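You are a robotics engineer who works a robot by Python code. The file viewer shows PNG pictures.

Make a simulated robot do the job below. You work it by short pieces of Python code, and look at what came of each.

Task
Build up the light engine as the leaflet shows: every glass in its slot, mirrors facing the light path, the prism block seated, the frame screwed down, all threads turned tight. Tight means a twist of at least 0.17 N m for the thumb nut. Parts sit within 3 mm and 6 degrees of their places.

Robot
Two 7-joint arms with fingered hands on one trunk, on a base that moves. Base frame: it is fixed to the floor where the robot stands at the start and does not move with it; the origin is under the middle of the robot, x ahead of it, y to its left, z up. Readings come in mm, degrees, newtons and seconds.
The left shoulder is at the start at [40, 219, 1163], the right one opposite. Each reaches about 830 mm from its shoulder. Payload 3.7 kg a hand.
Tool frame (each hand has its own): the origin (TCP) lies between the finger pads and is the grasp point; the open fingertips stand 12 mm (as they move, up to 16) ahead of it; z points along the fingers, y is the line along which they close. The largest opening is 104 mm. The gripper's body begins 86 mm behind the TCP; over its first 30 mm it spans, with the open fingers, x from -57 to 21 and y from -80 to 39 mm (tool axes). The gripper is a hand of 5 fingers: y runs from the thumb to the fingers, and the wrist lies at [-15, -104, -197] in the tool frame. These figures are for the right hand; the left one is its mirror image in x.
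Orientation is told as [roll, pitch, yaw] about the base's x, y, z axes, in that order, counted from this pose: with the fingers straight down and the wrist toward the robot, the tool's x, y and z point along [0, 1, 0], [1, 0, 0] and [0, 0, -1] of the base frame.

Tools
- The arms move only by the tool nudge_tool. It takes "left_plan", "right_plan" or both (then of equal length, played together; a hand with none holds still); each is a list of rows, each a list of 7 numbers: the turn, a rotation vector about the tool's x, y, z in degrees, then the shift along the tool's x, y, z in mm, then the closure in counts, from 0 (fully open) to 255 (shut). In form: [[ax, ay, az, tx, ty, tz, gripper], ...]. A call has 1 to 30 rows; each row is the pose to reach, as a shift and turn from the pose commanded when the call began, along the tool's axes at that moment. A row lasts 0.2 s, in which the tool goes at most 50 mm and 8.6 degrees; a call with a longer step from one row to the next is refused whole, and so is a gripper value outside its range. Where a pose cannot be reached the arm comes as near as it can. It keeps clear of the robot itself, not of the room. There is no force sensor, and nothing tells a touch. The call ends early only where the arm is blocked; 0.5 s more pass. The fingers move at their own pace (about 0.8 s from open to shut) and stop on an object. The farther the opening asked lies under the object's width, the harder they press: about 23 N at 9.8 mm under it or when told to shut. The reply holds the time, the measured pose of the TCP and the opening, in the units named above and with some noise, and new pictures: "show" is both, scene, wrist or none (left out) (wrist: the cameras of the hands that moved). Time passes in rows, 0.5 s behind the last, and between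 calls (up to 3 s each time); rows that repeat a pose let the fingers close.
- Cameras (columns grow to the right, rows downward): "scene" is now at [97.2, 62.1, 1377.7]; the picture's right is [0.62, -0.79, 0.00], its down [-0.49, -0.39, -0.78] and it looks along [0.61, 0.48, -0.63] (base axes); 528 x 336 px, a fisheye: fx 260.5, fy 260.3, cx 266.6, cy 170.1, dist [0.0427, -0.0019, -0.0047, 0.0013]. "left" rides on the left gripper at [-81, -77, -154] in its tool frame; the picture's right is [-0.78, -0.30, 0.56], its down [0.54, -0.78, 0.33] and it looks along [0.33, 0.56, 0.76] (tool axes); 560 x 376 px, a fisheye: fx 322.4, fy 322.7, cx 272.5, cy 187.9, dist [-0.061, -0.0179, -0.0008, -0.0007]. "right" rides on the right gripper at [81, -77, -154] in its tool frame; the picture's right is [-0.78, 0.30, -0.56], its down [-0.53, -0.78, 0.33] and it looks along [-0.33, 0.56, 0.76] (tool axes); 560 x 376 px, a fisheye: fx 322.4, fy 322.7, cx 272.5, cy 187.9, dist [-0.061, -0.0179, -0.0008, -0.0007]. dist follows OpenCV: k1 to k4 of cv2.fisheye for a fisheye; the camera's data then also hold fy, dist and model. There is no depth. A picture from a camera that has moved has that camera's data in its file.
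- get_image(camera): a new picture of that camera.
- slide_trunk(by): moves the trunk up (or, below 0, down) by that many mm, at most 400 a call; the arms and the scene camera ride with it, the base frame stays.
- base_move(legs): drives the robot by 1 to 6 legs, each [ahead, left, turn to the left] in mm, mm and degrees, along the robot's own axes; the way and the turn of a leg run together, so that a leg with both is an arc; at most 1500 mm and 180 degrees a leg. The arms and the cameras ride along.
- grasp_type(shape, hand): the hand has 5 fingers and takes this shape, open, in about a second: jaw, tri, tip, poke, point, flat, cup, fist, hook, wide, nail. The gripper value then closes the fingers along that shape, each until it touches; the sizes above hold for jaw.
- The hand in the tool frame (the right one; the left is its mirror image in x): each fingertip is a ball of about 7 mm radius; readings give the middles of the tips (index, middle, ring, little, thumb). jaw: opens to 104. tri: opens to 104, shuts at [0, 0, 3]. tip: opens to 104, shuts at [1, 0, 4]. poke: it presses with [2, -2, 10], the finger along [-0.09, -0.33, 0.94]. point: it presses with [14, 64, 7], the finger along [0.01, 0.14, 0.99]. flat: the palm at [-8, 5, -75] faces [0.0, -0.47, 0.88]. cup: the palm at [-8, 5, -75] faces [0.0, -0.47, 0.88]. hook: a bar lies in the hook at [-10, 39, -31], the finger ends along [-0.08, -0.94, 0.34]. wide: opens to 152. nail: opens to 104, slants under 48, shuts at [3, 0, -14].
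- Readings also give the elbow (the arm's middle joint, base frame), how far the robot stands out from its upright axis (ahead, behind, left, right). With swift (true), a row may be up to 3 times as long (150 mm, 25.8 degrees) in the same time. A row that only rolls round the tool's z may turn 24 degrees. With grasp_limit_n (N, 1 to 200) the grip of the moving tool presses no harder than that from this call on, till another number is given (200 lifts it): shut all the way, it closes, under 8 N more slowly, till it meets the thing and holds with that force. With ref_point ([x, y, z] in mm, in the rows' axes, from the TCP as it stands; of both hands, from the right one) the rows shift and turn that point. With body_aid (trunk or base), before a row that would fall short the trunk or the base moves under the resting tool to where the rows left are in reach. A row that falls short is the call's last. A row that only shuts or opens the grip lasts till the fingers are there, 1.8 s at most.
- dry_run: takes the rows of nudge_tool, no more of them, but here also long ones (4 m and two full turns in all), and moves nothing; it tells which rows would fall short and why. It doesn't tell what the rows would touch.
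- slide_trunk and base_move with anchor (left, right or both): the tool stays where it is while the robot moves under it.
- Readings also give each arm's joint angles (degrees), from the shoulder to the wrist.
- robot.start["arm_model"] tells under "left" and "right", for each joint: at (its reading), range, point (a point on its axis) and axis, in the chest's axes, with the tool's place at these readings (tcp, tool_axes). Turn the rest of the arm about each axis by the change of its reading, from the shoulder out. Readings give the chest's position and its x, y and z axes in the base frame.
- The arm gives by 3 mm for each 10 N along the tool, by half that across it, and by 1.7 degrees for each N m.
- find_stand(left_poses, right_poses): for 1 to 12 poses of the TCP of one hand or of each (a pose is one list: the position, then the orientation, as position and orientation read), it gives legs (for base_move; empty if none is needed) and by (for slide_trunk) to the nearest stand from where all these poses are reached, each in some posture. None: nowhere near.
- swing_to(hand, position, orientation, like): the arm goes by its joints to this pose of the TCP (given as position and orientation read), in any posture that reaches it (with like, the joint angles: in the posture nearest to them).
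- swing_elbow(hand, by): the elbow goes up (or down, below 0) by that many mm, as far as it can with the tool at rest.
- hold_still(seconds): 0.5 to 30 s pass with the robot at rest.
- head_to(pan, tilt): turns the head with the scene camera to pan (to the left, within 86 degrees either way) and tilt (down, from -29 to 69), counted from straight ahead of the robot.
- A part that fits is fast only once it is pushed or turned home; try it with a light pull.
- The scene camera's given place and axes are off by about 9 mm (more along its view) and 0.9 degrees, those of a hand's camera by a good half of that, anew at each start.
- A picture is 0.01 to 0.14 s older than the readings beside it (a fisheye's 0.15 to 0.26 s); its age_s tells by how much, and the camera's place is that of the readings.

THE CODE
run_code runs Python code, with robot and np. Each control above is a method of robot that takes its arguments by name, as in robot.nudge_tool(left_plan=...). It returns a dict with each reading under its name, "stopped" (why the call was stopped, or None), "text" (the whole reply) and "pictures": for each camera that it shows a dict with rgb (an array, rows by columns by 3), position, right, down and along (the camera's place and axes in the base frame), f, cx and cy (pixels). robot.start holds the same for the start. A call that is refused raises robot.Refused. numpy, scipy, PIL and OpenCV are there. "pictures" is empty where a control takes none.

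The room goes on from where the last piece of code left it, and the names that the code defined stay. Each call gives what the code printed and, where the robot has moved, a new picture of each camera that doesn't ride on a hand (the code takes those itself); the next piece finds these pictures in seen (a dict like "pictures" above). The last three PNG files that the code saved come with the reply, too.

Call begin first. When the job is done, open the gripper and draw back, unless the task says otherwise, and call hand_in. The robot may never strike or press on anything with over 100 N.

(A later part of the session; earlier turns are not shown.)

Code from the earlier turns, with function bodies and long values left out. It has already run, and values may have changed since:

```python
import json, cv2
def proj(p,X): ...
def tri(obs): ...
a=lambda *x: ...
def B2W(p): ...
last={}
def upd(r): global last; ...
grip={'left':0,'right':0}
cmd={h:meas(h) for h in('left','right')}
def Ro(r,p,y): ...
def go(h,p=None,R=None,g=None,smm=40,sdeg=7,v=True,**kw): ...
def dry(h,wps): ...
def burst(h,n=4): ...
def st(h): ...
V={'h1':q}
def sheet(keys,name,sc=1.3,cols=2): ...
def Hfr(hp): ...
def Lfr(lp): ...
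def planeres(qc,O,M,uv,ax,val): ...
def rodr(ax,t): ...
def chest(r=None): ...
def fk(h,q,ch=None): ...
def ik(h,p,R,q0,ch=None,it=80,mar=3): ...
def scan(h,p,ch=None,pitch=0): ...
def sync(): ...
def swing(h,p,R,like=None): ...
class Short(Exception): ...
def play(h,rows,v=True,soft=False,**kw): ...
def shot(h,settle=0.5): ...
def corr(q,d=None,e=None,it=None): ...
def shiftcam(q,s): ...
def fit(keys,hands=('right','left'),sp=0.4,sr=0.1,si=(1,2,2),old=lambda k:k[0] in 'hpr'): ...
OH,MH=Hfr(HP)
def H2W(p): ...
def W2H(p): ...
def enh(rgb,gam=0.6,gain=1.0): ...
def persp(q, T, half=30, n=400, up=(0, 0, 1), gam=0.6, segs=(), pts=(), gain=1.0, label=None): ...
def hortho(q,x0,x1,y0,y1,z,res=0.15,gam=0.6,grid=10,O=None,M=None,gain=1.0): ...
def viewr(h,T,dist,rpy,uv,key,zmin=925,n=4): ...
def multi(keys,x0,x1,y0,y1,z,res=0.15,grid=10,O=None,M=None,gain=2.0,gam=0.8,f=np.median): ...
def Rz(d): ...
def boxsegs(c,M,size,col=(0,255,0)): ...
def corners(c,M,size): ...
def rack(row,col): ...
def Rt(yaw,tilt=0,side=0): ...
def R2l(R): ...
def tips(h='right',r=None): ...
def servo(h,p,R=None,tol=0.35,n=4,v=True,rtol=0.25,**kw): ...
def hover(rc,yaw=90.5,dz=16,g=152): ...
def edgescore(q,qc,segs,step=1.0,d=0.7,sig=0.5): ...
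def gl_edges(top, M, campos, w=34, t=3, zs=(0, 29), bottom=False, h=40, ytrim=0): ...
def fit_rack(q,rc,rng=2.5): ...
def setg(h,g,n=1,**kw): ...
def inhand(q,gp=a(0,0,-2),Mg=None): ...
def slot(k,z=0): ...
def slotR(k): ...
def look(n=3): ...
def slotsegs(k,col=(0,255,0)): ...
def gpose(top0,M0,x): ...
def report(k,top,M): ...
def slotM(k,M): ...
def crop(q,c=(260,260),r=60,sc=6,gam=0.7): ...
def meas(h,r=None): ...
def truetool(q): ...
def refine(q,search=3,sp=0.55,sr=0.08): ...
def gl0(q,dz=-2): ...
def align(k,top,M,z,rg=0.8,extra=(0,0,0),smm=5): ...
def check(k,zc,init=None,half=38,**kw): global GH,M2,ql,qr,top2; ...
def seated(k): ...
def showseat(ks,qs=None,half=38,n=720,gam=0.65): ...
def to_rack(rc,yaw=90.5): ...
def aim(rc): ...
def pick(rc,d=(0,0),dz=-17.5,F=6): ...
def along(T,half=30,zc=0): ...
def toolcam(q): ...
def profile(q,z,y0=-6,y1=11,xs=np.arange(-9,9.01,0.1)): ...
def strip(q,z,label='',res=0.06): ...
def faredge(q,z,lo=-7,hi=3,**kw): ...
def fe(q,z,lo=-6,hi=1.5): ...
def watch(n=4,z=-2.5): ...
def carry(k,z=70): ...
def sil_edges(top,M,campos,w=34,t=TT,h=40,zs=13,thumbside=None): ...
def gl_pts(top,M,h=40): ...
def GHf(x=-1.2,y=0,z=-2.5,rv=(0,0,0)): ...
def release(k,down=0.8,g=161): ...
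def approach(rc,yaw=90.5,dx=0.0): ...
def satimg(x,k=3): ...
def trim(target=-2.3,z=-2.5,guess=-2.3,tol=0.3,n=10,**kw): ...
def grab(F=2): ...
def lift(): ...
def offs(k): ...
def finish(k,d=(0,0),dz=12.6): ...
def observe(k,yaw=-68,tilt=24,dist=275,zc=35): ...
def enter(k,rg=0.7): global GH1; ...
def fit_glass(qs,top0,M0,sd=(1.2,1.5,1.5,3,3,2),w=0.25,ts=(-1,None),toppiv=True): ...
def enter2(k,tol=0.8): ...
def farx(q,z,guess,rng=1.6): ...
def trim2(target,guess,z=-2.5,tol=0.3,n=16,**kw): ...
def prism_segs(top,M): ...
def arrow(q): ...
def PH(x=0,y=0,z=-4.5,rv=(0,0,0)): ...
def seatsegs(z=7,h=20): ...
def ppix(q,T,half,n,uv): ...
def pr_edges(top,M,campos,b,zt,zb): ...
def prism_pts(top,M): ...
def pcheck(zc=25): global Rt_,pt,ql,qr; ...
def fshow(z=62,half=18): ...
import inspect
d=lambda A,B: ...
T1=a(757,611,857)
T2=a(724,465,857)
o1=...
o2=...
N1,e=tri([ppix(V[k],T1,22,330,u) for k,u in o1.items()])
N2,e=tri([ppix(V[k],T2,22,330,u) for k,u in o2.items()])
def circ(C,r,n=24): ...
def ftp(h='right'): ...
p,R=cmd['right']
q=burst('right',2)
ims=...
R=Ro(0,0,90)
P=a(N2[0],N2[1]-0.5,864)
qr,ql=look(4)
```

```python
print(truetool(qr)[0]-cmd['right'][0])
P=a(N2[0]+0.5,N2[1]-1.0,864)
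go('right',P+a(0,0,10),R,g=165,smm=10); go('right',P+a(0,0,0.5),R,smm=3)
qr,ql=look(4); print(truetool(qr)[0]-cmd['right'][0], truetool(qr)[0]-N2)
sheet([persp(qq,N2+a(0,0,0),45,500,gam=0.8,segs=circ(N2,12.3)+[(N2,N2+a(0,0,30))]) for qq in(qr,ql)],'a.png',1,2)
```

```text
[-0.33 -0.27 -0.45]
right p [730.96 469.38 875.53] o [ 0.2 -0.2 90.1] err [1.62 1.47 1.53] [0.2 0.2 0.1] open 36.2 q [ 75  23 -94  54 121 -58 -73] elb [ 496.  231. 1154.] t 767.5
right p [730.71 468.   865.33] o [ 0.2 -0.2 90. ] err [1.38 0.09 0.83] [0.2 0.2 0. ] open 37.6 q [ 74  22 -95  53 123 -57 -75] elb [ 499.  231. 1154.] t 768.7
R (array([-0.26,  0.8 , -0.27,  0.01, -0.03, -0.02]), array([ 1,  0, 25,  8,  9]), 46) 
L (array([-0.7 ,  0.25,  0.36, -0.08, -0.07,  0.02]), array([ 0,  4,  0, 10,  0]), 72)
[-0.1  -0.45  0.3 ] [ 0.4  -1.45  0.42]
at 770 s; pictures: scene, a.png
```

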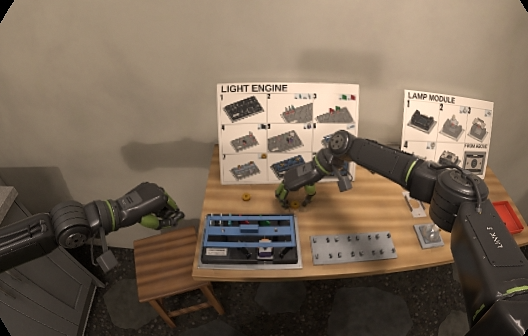

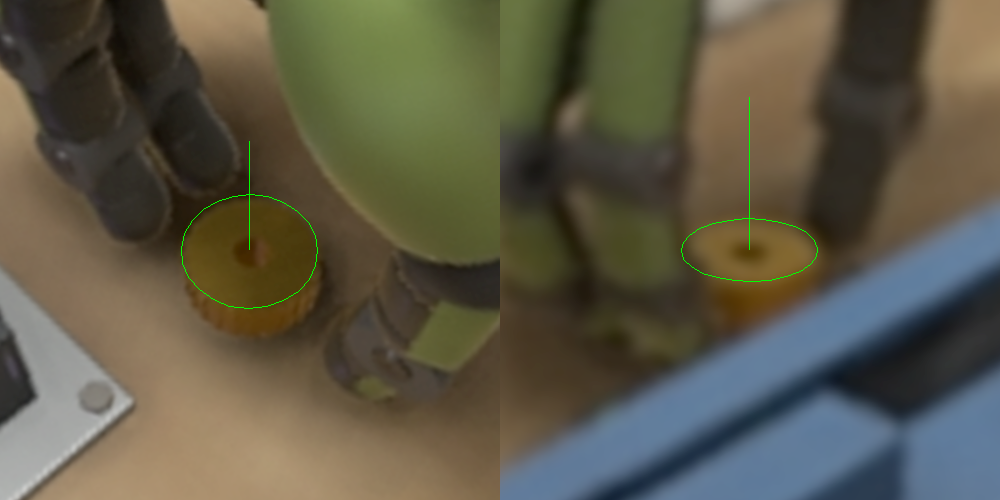

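```python
ftp()
setg('right',255,2,grasp_limit_n=8); ftp()
qr,ql=look(4); print(truetool(qr)[0]-cmd['right'][0], truetool(qr)[0]-N2)
sheet([persp(qq,N2+a(0,0,0),45,500,gam=0.8,segs=circ(N2,12.3)+[(N2,N2+a(0,0,30))]) for qq in(qr,ql)],'a.png',1,2)
```

```text
37.6 [[8.4, 25.9, 3.5], [-9.2, 24.8, 4.1], [-25.7, -7.6, -55.6], [-35.9, -7.8, -62.0], [0.0, -26.3, 2.6]]
open 18.6 [ 9.7 16.3  4.7] [ -0.1 -18.2   3.3] [1.28 0.11 0.93]
18.6 [[9.7, 16.3, 4.7], [-9.0, 12.8, 4.2], [-23.9, -6.8, -60.9], [-36.4, -7.6, -67.3], [-0.1, -18.2, 3.3]]
R (array([-0.18,  0.93,  0.  ,  0.02,  0.  , -0.02]), array([ 1,  0, 27,  9,  9]), 47) 
L (array([-0.67,  0.28,  0.37, -0.09, -0.08,  0.03]), array([ 0,  4,  0, 11,  0]), 74)
[ 0.18 -0.28  0.27] [ 0.68 -1.28  0.38]
at 773 s; pictures: scene, a.png
```

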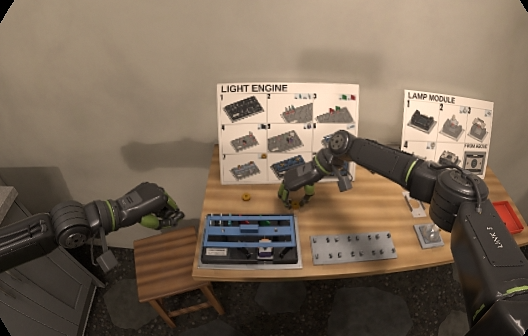

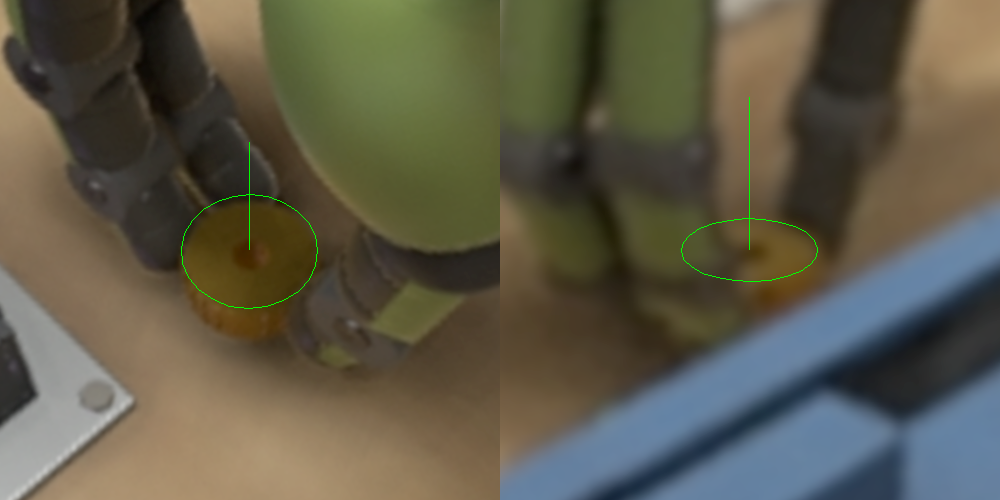

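```python
p,R=cmd['right']; go('right',p+a(0,0,24),R,smm=8)
qr=burst('right',3); refine(qr)
tq=toolcam(qr)
Tn=cmd['right'][0]
sheet([persp(qr,Tn,35,500,gam=0.7,segs=circ(Tn,12.3))],'a.png',1,2); ftp()
S=slot('SRs',53.5); print(S)
for yaw in(110,120,125,130,135,-40,-45,-50,-60,-70):
    print(yaw,dry('right',[(S+a(0,0,40),Ro(0,0,90))]+[(S+a(0,0,5),Ro(0,0,y)) for y in np.linspace(90,yaw,4)])[:100].split('\n')[0])
```

```text
right p [729.26 468.98 889.33] o [ 0.2 -0.2 90. ] err [-0.07  1.06  0.83] [0.2 0.2 0. ] open 18.5 q [ 77  24 -95  56 122 -58 -72] elb [ 498.  223. 1164.] t 773.7
18.5 [[9.7, 16.3, 4.7], [-9.0, 12.8, 4.2], [-24.7, -4.9, -65.1], [-36.9, -6.1, -70.7], [-0.1, -18.2, 3.3]]
[617.48 528.73 911.31]
110 every row is in reach
120 every row is in reach
125 every row is in reach
130 every row is in reach
135 every row is in reach
-40 every row is in reach
-45 every row is in reach
-50 every row is in reach
-60 every row is in reach
-70 every row is in reach
at 774 s; pictures: scene, a.png
```

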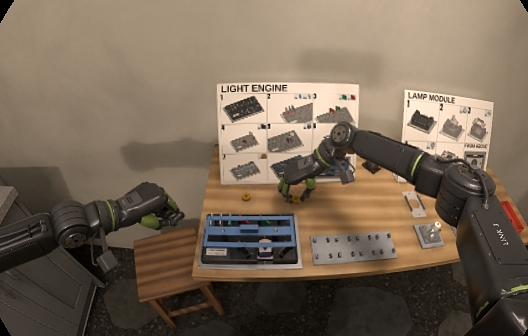

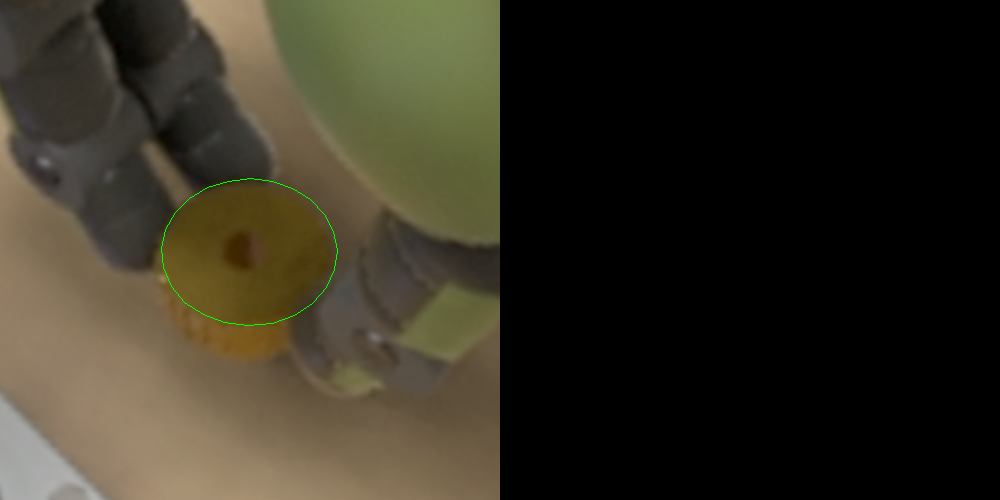

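```python
p,R=cmd['right']; go('right',a(p[0],p[1],965),R,smm=25)
go('right',S+a(0,0,55),Ro(0,0,60),smm=25)
go('right',S+a(0,0,19),Ro(0,0,60),smm=10)
qr,ql=look(4)
def nshow(k,z,half=25):
    C=slot(k,z); sheet([persp(qq,C-a(0,0,8),half,600,gam=0.6,segs=circ(C,12.3)+circ(C,3.2,12)+[(C,slot(k,43.5))],pts=[slot(k,53.5)]) for qq in(qr,ql)],'a.png',1,2)
nshow('SRs',53.5+19); print(truetool(qr)[0]-cmd['right'][0])
sheet([qr['rgb'],ql['rgb']],'b.png',1.5,1)
```

```text
right p [729.89 468.56 965.03] o [ 0.1 -0.2 90. ] err [0.56 0.64 0.03] [0.2 0.1 0. ] open 18.5 q [ 84  27 -94  62 122 -62 -65] elb [ 498.  209. 1205.] t 775.4
right p [618.77 529.7  966.33] o [ 0.2  0.1 60.1] err [1.29 0.97 0.01] [0.01 0.22 0.1 ] open 18.4 q [ 101   32 -118  108   77  -31   24] elb [ 480.  177. 1279.] t 777.1
right p [618.32 529.48 930.83] o [ 0.3  0.1 60.1] err [0.84 0.75 0.51] [0.06 0.31 0.1 ] open 18.4 q [  96   32 -118  106   71  -29   26] elb [ 485.  180. 1254.] t 778.3
R (array([-0.78,  0.15,  0.5 ,  0.  , -0.04,  0.  ]), array([11,  0, 12,  9, 12]), 63) 
L (array([-0.66,  0.27,  0.38, -0.09, -0.08,  0.04]), array([0, 4, 0, 2, 0]), 83)
[0.79 0.77 0.51]
at 779 s; pictures: scene, a.png, b.png
```

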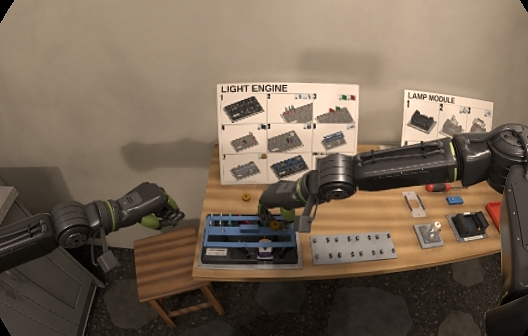

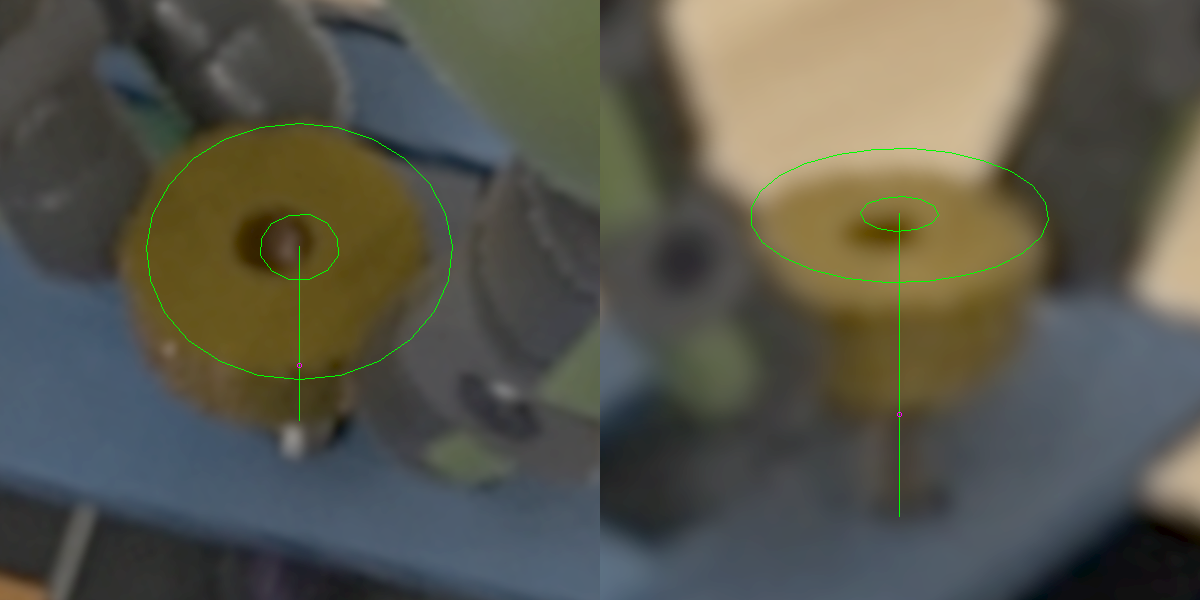

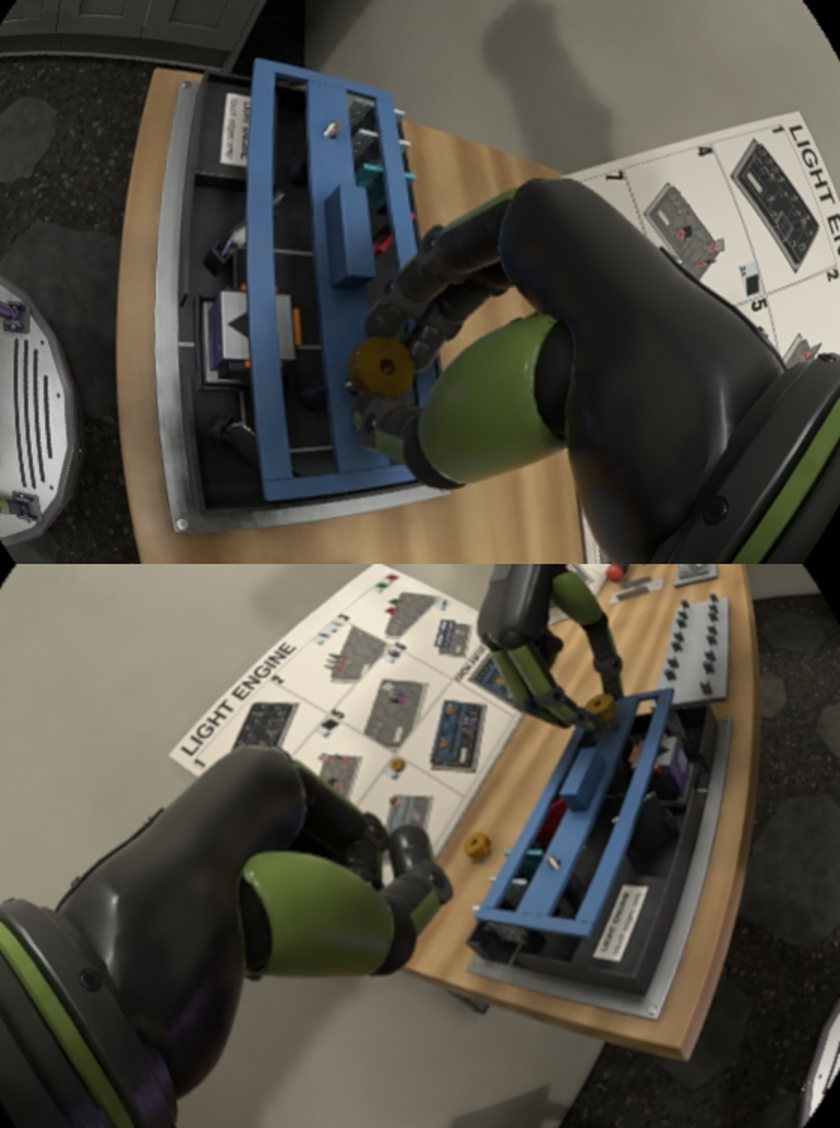

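```python
def ntri(k,z,u1,u2,half=25):
    T=slot(k,z-8); X,e=tri([ppix(qr,T,half,600,u1),ppix(ql,T,half,600,u2)]); print('off',X-slot(k,0),e,'tool',(X-truetool(qr)[0])@truetool(qr)[1]); return X
X=ntri('SRs',72.5,(274,243),(283,232))
p,R=cmd['right']; d=S-X; go('right',p+a(d[0],d[1],-2),R,smm=3)
qr,ql=look(4); nshow('SRs',70.0); print(truetool(qr)[0]-cmd['right'][0])
```

```text
off [ 0.22  2.19 71.72] [0.17 0.09] tool [1.2  0.95 1.29]
right p [617.04 527.47 929.23] o [ 0.3  0.1 60.3] err [-0.21  0.93  0.91] [0.06 0.31 0.3 ] open 17.8 q [  96   32 -119  106   71  -28   26] elb [ 487.  183. 1258.] t 779.8
R (array([ 0.2 ,  0.82,  0.43, -0.06,  0.03,  0.01]), array([10,  0, 12,  8, 12]), 67) 
L (array([-0.67,  0.26,  0.37, -0.08, -0.08,  0.03]), array([0, 4, 0, 3, 0]), 71)
[0.26 0.74 0.25]
at 781 s; pictures: scene, a.png
```

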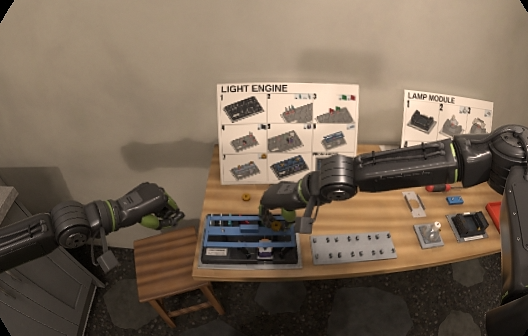

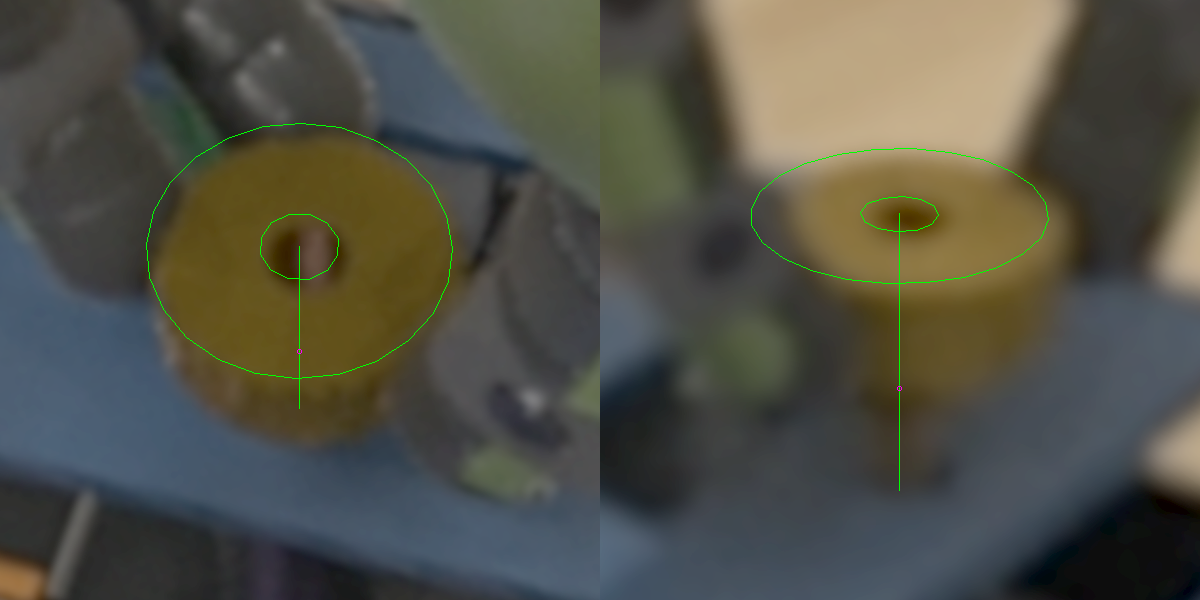

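```python
X=ntri('SRs',70,(307,258),(307,217))
p,R=cmd['right']; d=S-X; go('right',p+a(d[0],d[1],-1.5)*a(.8,.8,1),R,smm=3)
qr,ql=look(4); nshow('SRs',68.2); print(truetool(qr)[0]-cmd['right'][0])
```

```text
off [-0.37 -0.74 69.42] [0.24 0.12] tool [0.71 0.41 1.33]
right p [618.04 528.51 928.73] o [ 0.4  0.1 60.1] err [0.49 1.38 1.91] [0.11 0.4  0.1 ] open 16.3 q [  96   31 -119  106   71  -28   26] elb [ 486.  186. 1257.] t 781.3
R (array([-0.07,  0.45, -0.09, -0.  ,  0.05,  0.07]), array([ 8,  0, 11,  8, 12]), 66) 
L (array([-0.66,  0.26,  0.35, -0.09, -0.08,  0.03]), array([0, 4, 0, 3, 0]), 82)
[1.11 1.2  0.64]
at 782 s; pictures: scene, a.png
```

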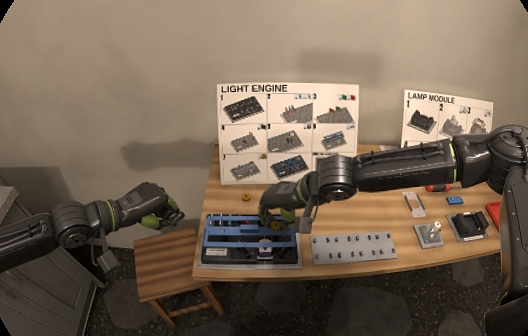

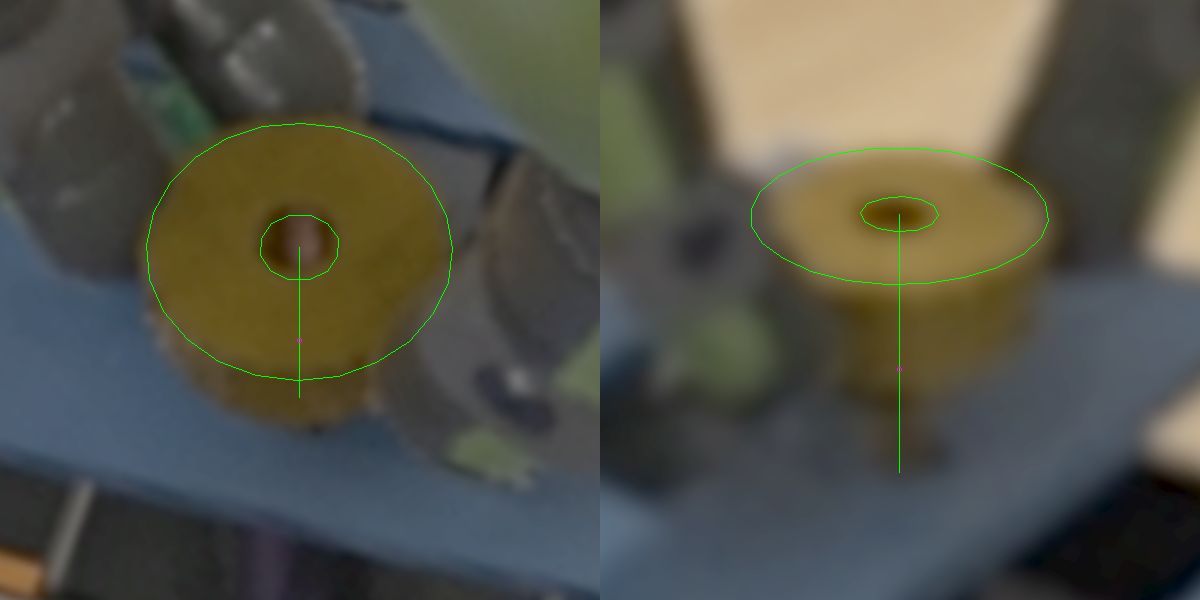

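```python
X=ntri('SRs',68.2,(295,241),(297,214)); ftp()
p,R=cmd['right']; go('right',p+a(0,-0.2,-4),R,smm=1.5)
qr,ql=look(4); nshow('SRs',64.3); print(truetool(qr)[0]-cmd['right'][0]); ftp()
```

```text
off [ 0.12  0.41 68.46] [0.29 0.14] tool [1.33 0.17 1.18]
16.3 [[9.7, 16.3, 4.7], [-10.3, 12.9, 3.3], [-25.7, -3.4, -65.2], [-36.9, -6.1, -70.7], [-1.2, -17.2, 3.3]]
right p [618.49 527.62 923.23] o [ 0.2  0.  60.2] err [0.94 0.69 0.41] [0.1  0.17 0.2 ] open 16.2 q [  96   31 -119  106   70  -28   26] elb [ 488.  182. 1253.] t 783.3
R (array([0.22, 0.25, 0.57, 0.02, 0.07, 0.02]), array([11,  0, 12,  8, 12]), 66) 
L (array([-0.67,  0.2 ,  0.4 , -0.09, -0.08,  0.03]), array([0, 4, 0, 3, 0]), 80)
[0.66 0.64 0.65]
16.2 [[9.7, 16.3, 4.7], [-8.0, 14.0, 4.0], [-25.7, -3.4, -65.2], [-36.9, -6.1, -70.7], [1.3, -17.0, 2.9]]
at 784 s; pictures: scene, a.png
```

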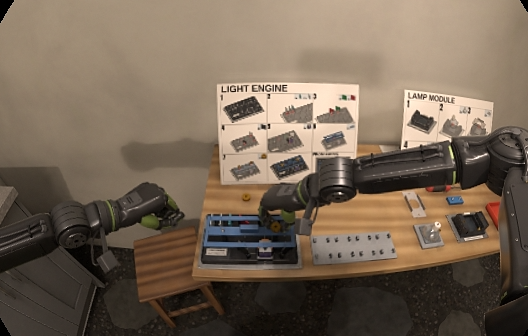

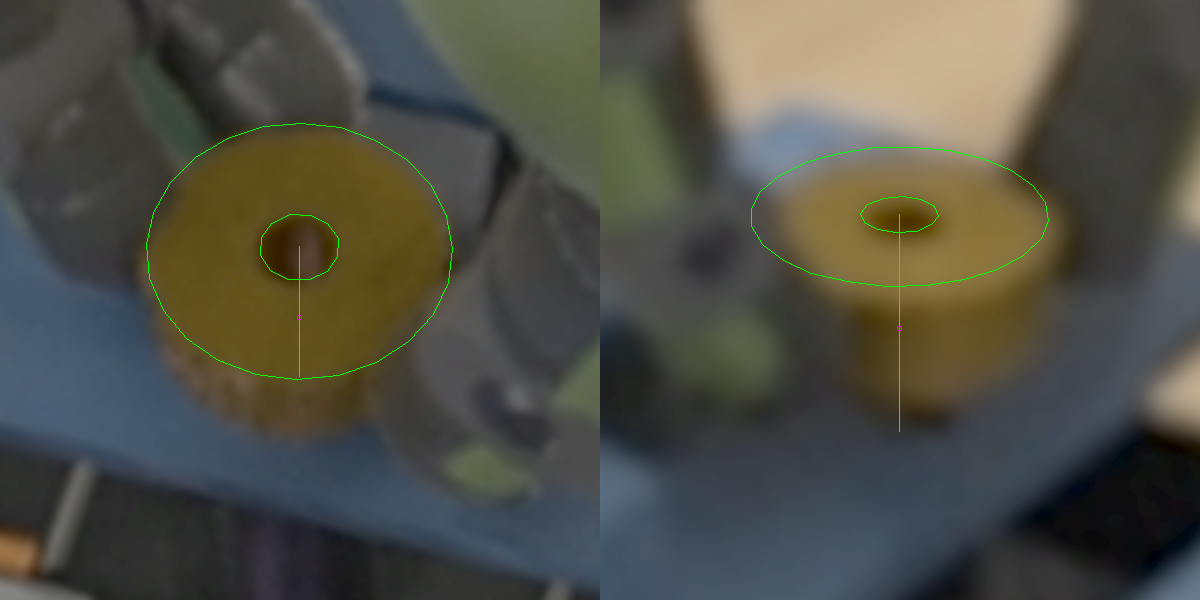

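```python
X=ntri('SRs',64.3,(296,251),(301,221))
p,R=cmd['right']; go('right',p+a(0,0,-3),R,smm=1)
qr,ql=look(4); nshow('SRs',61); print(truetool(qr)[0]-cmd['right'][0],cmd['right'][0][2]-OH[2]); ftp()
```

```text
off [-0.26  0.22 63.91] [0.08 0.04] tool [1.55 0.7  1.75]
right p [618.15 526.87 921.73] o [ 0.3  0.  60.1] err [ 0.6  -0.06  1.91] [0.15 0.26 0.1 ] open 16.3 q [  95   31 -119  106   70  -28   26] elb [ 489.  182. 1254.] t 785.2
R (array([-0.23,  0.32,  0.09,  0.01,  0.08, -0.  ]), array([ 9,  0, 12,  8, 12]), 65) 
L (array([-0.63,  0.05,  0.48, -0.1 , -0.08,  0.01]), array([0, 4, 0, 3, 3]), 78)
[0.98 0.52 1.57] 62.0
16.3 [[9.7, 16.3, 4.7], [-9.2, 14.5, 4.7], [-25.7, -3.4, -65.2], [-36.9, -6.1, -70.7], [0.3, -17.0, 2.9]]
at 786 s; pictures: scene, a.png
```

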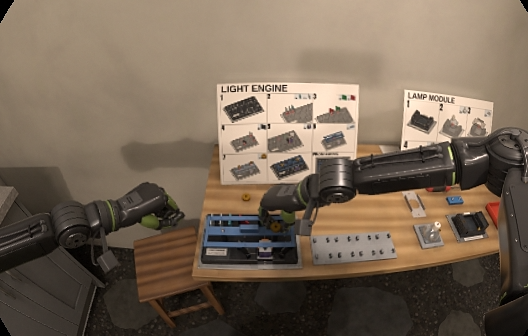

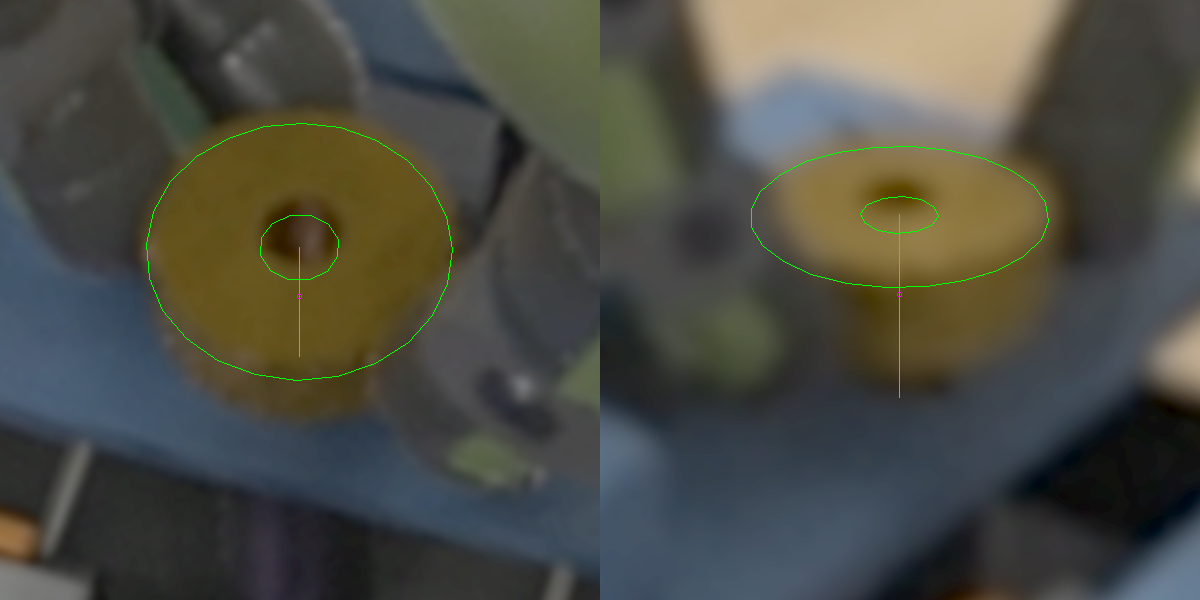

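```python
X=ntri('SRs',61,(301,231),(300,195))
NT=a(1.3,0.4,0); OFF=a(0.7,0.6,0)
def spose(k,yaw,z):
    R=Ro(0,0,yaw); return slot(k,z)-R@NT-OFF,R
def turn(k,y0,y1,z0,z1,g=None,step=8,**kw):
    n=int(np.ceil(abs(y1-y0)/step)); g=grip['right'] if g is None else g
    rows=[spose(k,y0+(y1-y0)*i/n,z0+(z1-z0)*i/n)+(g,) for i in range(1,n+1)]
    return play('right',rows,**kw)
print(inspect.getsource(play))
turn('SRs',60,5,62,62); ftp()
qr=burst('right',3); refine(qr); ims=[persp(qr,slot('SRs',55),25,400,gam=0.6,segs=circ(slot('SRs',62.6),12.3))]
turn('SRs',5,-50,62,61.8); ftp()
qr,ql=look(4); nshow('SRs',62); print(truetool(qr)[0]-cmd['right'][0],cmd['right'][0][2]-OH[2])
sheet([qr['rgb'],ql['rgb']],'b.png',1.5,1); sheet(ims,'c.png',1,1)
```

```text
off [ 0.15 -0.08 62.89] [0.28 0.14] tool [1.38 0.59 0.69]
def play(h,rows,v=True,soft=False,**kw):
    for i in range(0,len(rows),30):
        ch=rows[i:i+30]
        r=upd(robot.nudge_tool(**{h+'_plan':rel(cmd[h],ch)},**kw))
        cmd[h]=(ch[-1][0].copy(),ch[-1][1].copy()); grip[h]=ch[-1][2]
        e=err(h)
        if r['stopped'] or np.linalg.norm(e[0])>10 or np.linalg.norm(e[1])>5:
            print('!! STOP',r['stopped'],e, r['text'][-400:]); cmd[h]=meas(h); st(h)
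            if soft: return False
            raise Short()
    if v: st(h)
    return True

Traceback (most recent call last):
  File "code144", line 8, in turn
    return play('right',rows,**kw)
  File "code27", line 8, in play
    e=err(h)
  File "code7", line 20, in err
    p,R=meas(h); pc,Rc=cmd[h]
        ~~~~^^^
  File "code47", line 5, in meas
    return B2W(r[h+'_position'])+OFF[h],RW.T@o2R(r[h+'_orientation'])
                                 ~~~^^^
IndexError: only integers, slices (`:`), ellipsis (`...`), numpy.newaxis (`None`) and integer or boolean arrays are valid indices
at 788 s; pictures: scene
```

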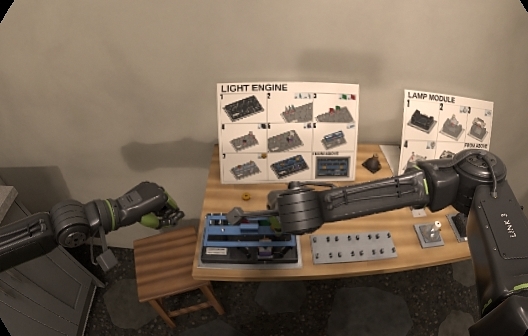

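```python
import linecache,re
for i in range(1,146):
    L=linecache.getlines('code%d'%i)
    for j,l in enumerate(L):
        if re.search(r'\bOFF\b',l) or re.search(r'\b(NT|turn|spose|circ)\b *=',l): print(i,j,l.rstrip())
print(last['right_position'],last['right_orientation'],cmd['right'])
```

```text
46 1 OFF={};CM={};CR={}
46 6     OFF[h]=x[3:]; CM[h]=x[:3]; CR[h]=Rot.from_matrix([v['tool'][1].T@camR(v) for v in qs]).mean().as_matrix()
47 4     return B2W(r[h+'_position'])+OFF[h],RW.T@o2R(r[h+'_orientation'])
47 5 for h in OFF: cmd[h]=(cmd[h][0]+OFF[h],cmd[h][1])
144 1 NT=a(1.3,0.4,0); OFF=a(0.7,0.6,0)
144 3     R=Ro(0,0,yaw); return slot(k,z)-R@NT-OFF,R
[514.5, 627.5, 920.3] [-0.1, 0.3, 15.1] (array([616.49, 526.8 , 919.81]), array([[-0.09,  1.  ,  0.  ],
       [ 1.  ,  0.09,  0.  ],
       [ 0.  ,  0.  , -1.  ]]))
at 788 s; pictures: none, as the robot has not moved
```

```python
OFF={h:q_['tool'][0]-B2W(q_['last'][h+'_position']) for h,q_ in(('right',qr),('left',ql))}; print(OFF)
TOFF=a(0.7,0.6,0)
def spose(k,yaw,z):
    R=Ro(0,0,yaw); return slot(k,z)-R@NT-TOFF,R
st('right'); ftp()
qr,ql=look(4); nshow('SRs',62); print(truetool(qr)[0]-cmd['right'][0],cmd['right'][0][2]-OH[2])
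sheet([qr['rgb'],ql['rgb']],'b.png',1.5,1)
```

```text
{'right': array([-1.05,  1.01,  1.33]), 'left': array([ 1.59, -0.05,  0.28])}
right p [616.44 527.48 921.63] o [-0.1  0.3  4.9] err [-0.05  0.68  1.81] [-0.13  0.29 -0.1 ] open 16.8 q [  83   24 -105  113   39  -77   95] elb [ 499.  216. 1192.] t 788.0
16.8 [[9.1, 15.1, 4.1], [-7.7, 14.1, 3.3], [-25.7, -3.4, -65.2], [-36.9, -6.1, -70.7], [-1.1, -18.2, 3.1]]
R (array([0.02, 0.15, 0.13, 0.03, 0.05, 0.02]), array([ 0,  6,  4,  8, 12]), 102) 
L (array([-0.62, -0.03,  0.44, -0.12, -0.07,  0.02]), array([0, 4, 0, 2, 5]), 93)
[0.71 1.04 1.31] 62.0
at 789 s; pictures: scene, a.png, b.png
```

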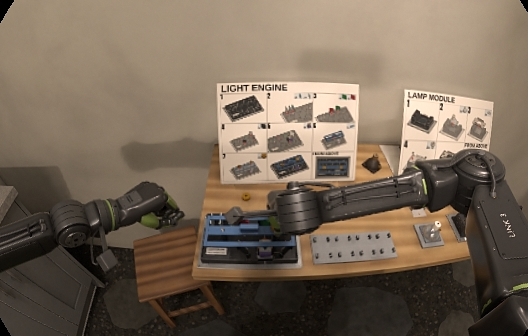

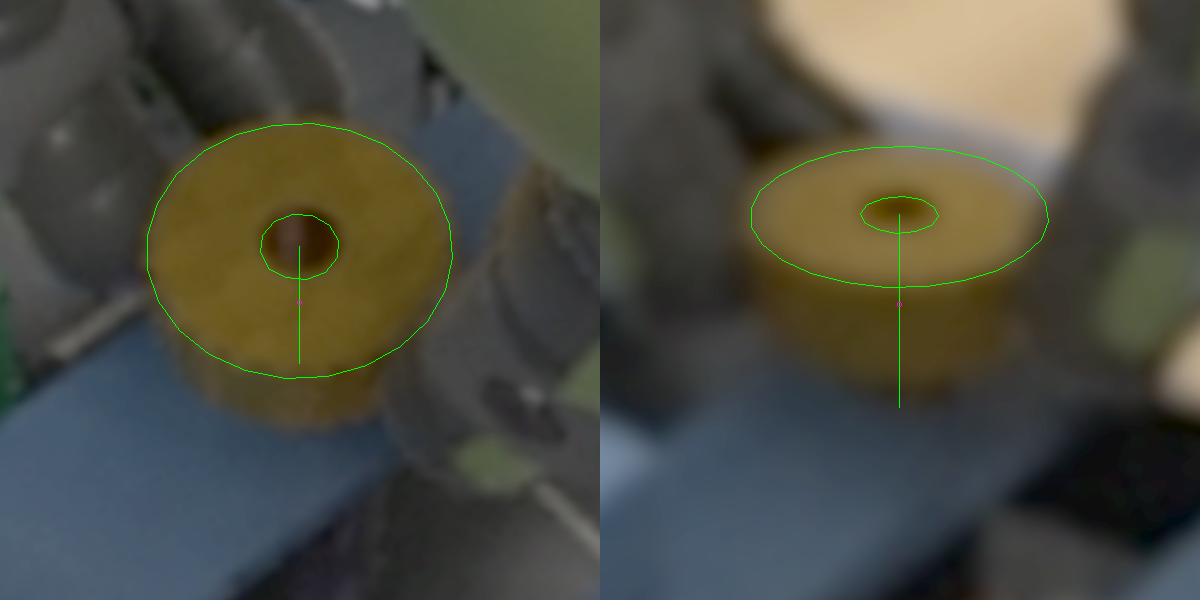

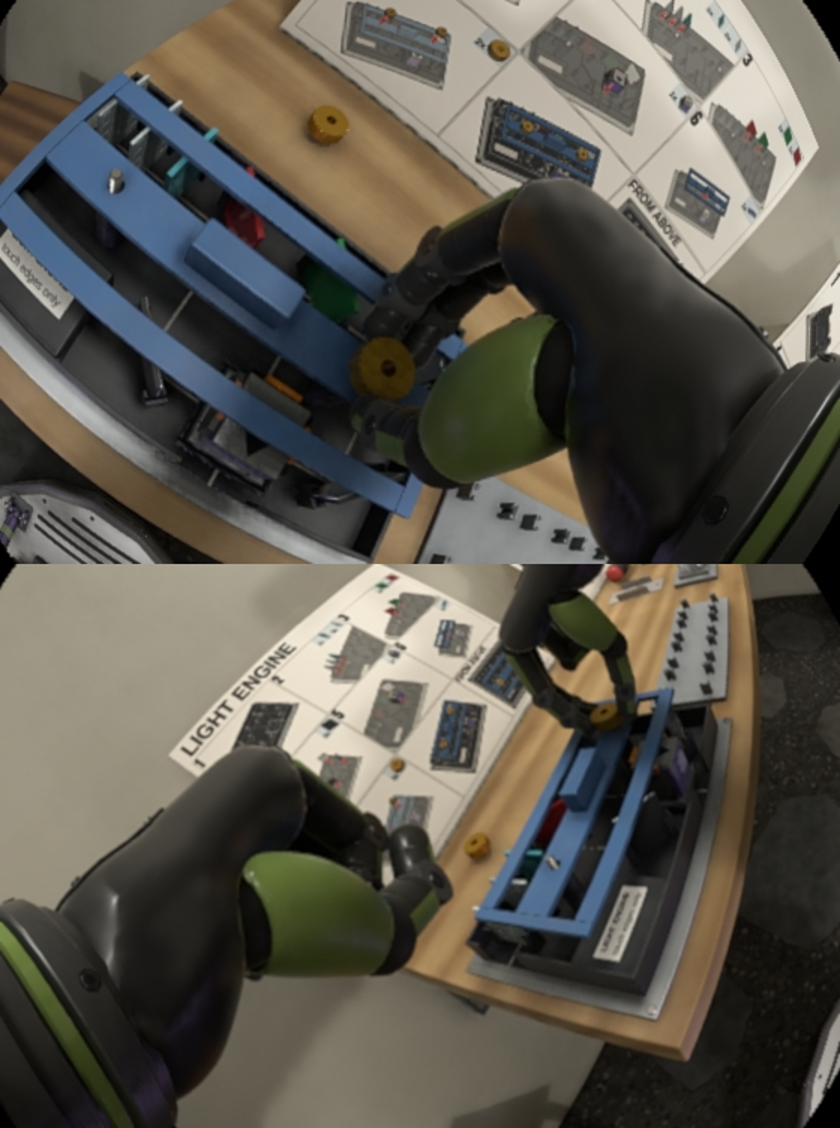

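```python
def hole(qq,k,z,half=8,n=160):
    T=slot(k,z); im=persp(qq,T,half,n,gam=1.0).astype(float)
    G=cv2.GaussianBlur(im[...,1],(0,0),2)
    yy,xx=np.mgrid[:n,:n]; qc=corr(qq); d=T-qc['position']; s=abs(d[2])/np.linalg.norm(d); px=n/2/half
    cx=cy=n/2-.5
    for it in range(6):
        rr=np.hypot((xx-cx)/px,(yy-cy)/px/s)
        ring=(rr>5.2)&(rr<7); bg=np.median(G[ring])
        w=np.clip((bg-G)/bg-0.08,0,0.15)*(rr<5.5)
        if w.sum()<1: return None
        cx=(w*xx).sum()/w.sum(); cy=(w*yy).sum()/w.sum()
    return ppix(qq,T,half,n,(cx,cy))
def nutz(k,z,qs=None):
    qs=qs or (qr,ql); o=[hole(qq,k,z) for qq in qs]; zs=[]
    for c in o:
        if c is None: zs.append(None); continue
        zz=np.arange(z-6,z+6,0.02); P=slot(k,0)+zz[:,None]*a(0,0,1); e=np.linalg.norm(proj(c[0],P)-c[1],axis=1); zs.append((round(zz[e.argmin()],2),round(e.min(),2)))
    X=tri(o)[0]-slot(k,0) if all(c is not None for c in o) and len(o)>1 else None
    print('nut z',zs,'tri',X,'tcp true z',round(truetool(qr)[0][2]-OH[2],2),'cmd',round(cmd['right'][0][2]-OH[2],2)); return zs,X
nutz('SRs',62)
turn('SRs',5,-45,62,61.8); ftp()
qr,ql=look(4); nshow('SRs',62); nutz('SRs',62)
```

```text
nut z [(np.float64(62.98), np.float64(0.42)), (np.float64(62.54), np.float64(0.28))] tri [ 0.51 -0.5  62.09] tcp true z 63.31 cmd 62.0
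right p [615.39 527.87 920.83] o [ -0.2  -0.1 -44.8] err [-0.18  0.38  1.21] [-0.21  0.07  0.2 ] open 16.5 q [  77   10  -98   99   49 -109  133] elb [ 512.  301. 1162.] t 790.8
16.5 [[9.1, 15.1, 4.1], [-7.7, 14.1, 3.3], [-25.7, -3.4, -65.2], [-36.9, -6.1, -70.7], [2.2, -17.4, 2.7]]
R (array([ 0.36, -0.63,  0.35,  0.09,  0.05, -0.04]), array([0, 5, 0, 4, 9]), 59) 
L (array([-0.69,  0.21,  0.39, -0.1 , -0.08,  0.05]), array([0, 4, 0, 2, 1]), 88)
nut z [(np.float64(63.2), np.float64(0.35)), (np.float64(58.74), np.float64(3.64))] tri [-0.61 -5.69 55.96] tcp true z 62.81 cmd 61.8
at 792 s; pictures: scene, a.png
```

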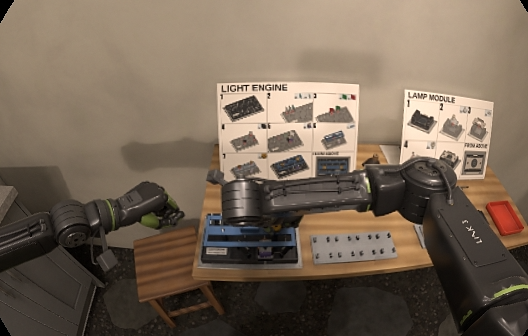

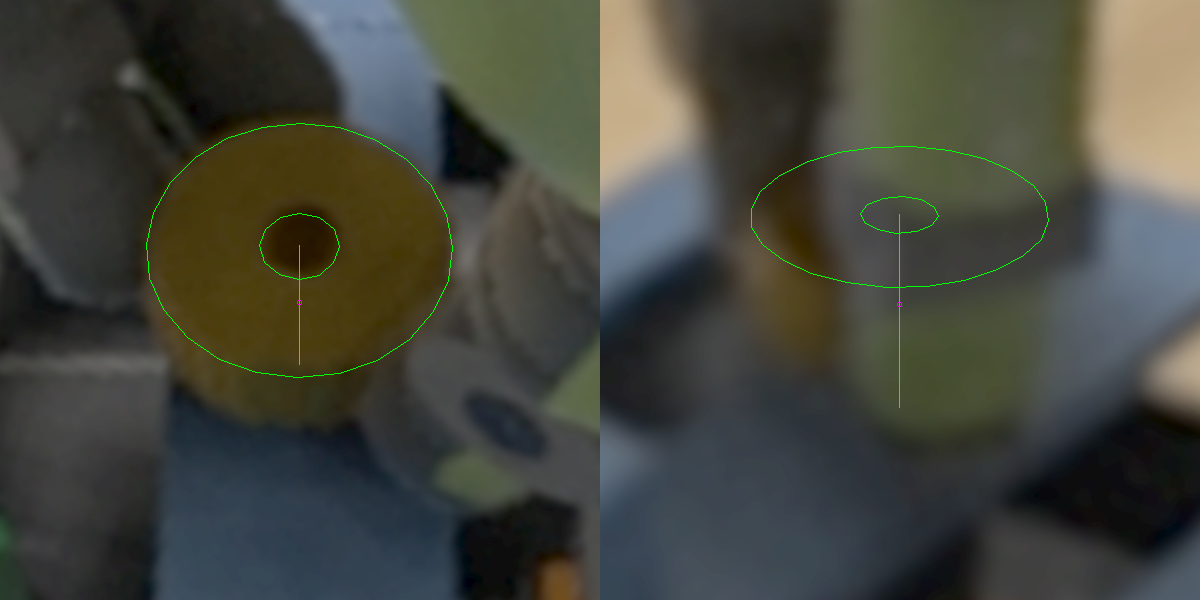

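```python
setg('right',172,1); ftp()
turn('SRs',-45,40,62.5,62.5); 
qr,ql=look(3); nutz('SRs',62); nshow('SRs',62)
turn('SRs',40,115,62.5,62.5); 
qr=burst('right',3); refine(qr); nutz('SRs',62,(qr,))
sheet([qr['rgb'],burst('left',2)['rgb']],'b.png',1.5,1)
```

```text
open 34.8 [ 8.8 24.3  4. ] [ -0.7 -25.2   3.9] [0.13 0.42 1.21]
34.8 [[8.8, 24.3, 4.0], [-7.8, 24.4, 4.2], [-24.7, -6.0, -58.4], [-35.9, -8.2, -63.2], [-0.7, -25.2, 3.9]]
right p [617.84 526.82 920.13] o [-0.1  0.4 40. ] err [ 0.54 -0.05 -0.19] [-0.33  0.24  0.  ] open 34.8 q [  90   32 -113  111   47  -45   61] elb [ 489.  183. 1226.] t 795.7
R (array([-0.58, -0.62, -0.96,  0.07, -0.01,  0.01]), array([15,  0,  8, 10, 12]), 101) 
L (array([-0.66,  0.23,  0.35, -0.1 , -0.08,  0.04]), array([0, 4, 0, 4, 0]), 92)
nut z [(np.float64(62.84), np.float64(0.57)), (np.float64(62.3), np.float64(0.14))] tri [ 0.49 -0.37 61.99] tcp true z 62.36 cmd 62.5
right p [619.56 529.05 921.83] o [ -0.   -0.3 115.3] err [1.44 0.74 1.51] [0.27 0.13 0.3 ] open 33.5 q [  83   25 -101   80  123  -60  -74] elb [ 502.  215. 1195.] t 799.2
few lines 21
nut z [(np.float64(65.34), np.float64(2.7))] tri None tcp true z 63.97 cmd 62.5
at 800 s; pictures: scene, a.png, b.png
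```

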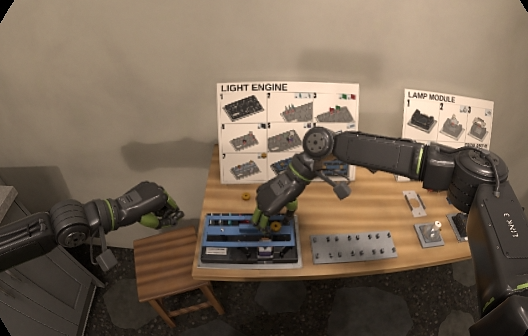

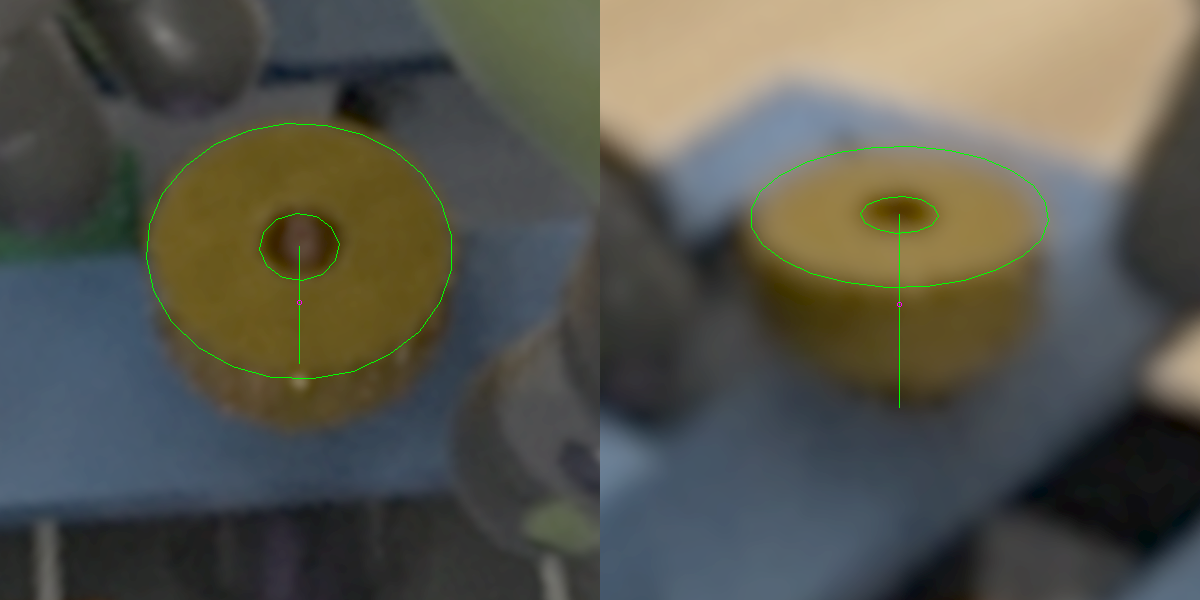

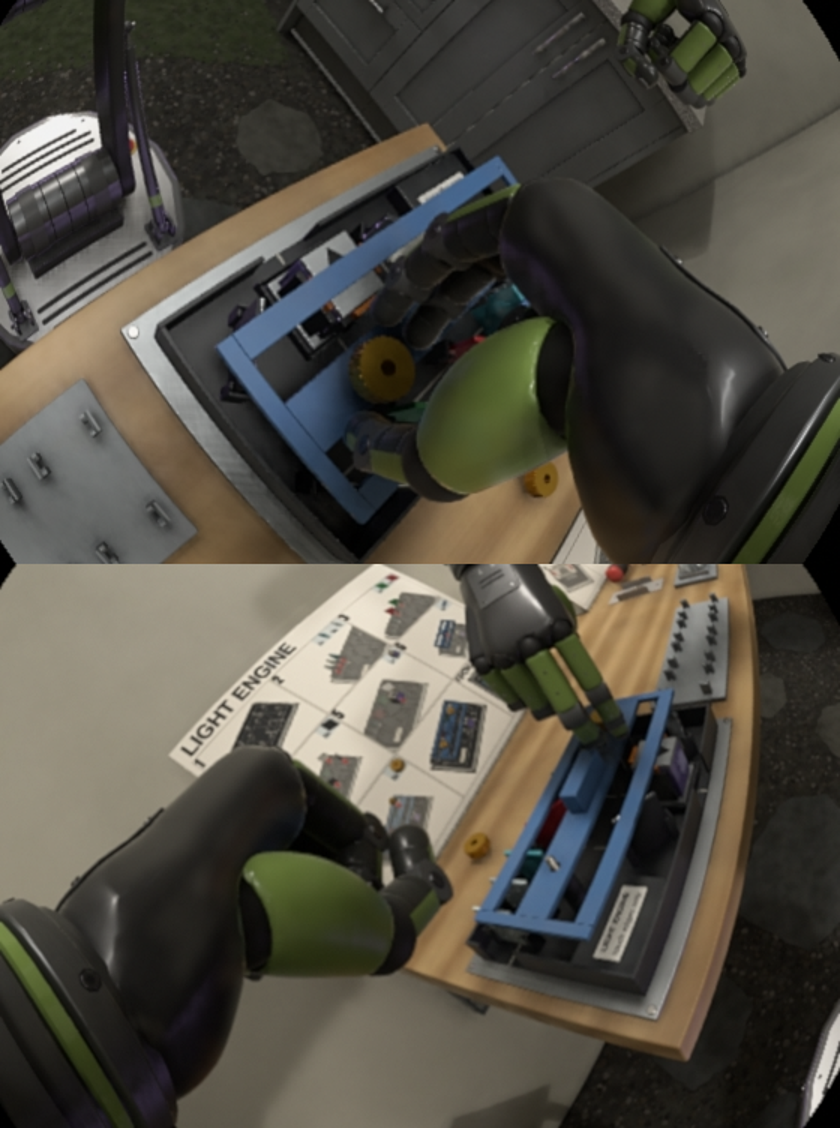

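```python
qn=burst('left',4); refine(qn)
sheet([d_ for d_ in (np.clip(128+2*(qn['rgb'].astype(int)-ql['rgb']),0,255).astype(np.uint8)[40:330,260:520],np.clip(128+2*(ql['rgb'].astype(int)-V['fl1']['rgb']),0,255).astype(np.uint8)[40:330,260:520])],'a.png',2.5,2)
def box(x0,x1,y0,y1,z,c=(0,255,0)):
    P=[H2W(p_) for p_ in([x0,y0,z],[x1,y0,z],[x1,y1,z],[x0,y1,z])]; return [(P[i],P[(i+1)%4],c) for i in range(4)]
sg=box(38-44,38+44,38-108,38+108,43.5)+box(31,45,16,60,59.5)
sheet([persp(qq,H2W([38,50,50]),90,650,gam=0.7,segs=sg) for qq in(V['fl1'],qn)],'b.png',1,2)
```

```text
at 801 s; pictures: scene, a.png, b.png
```

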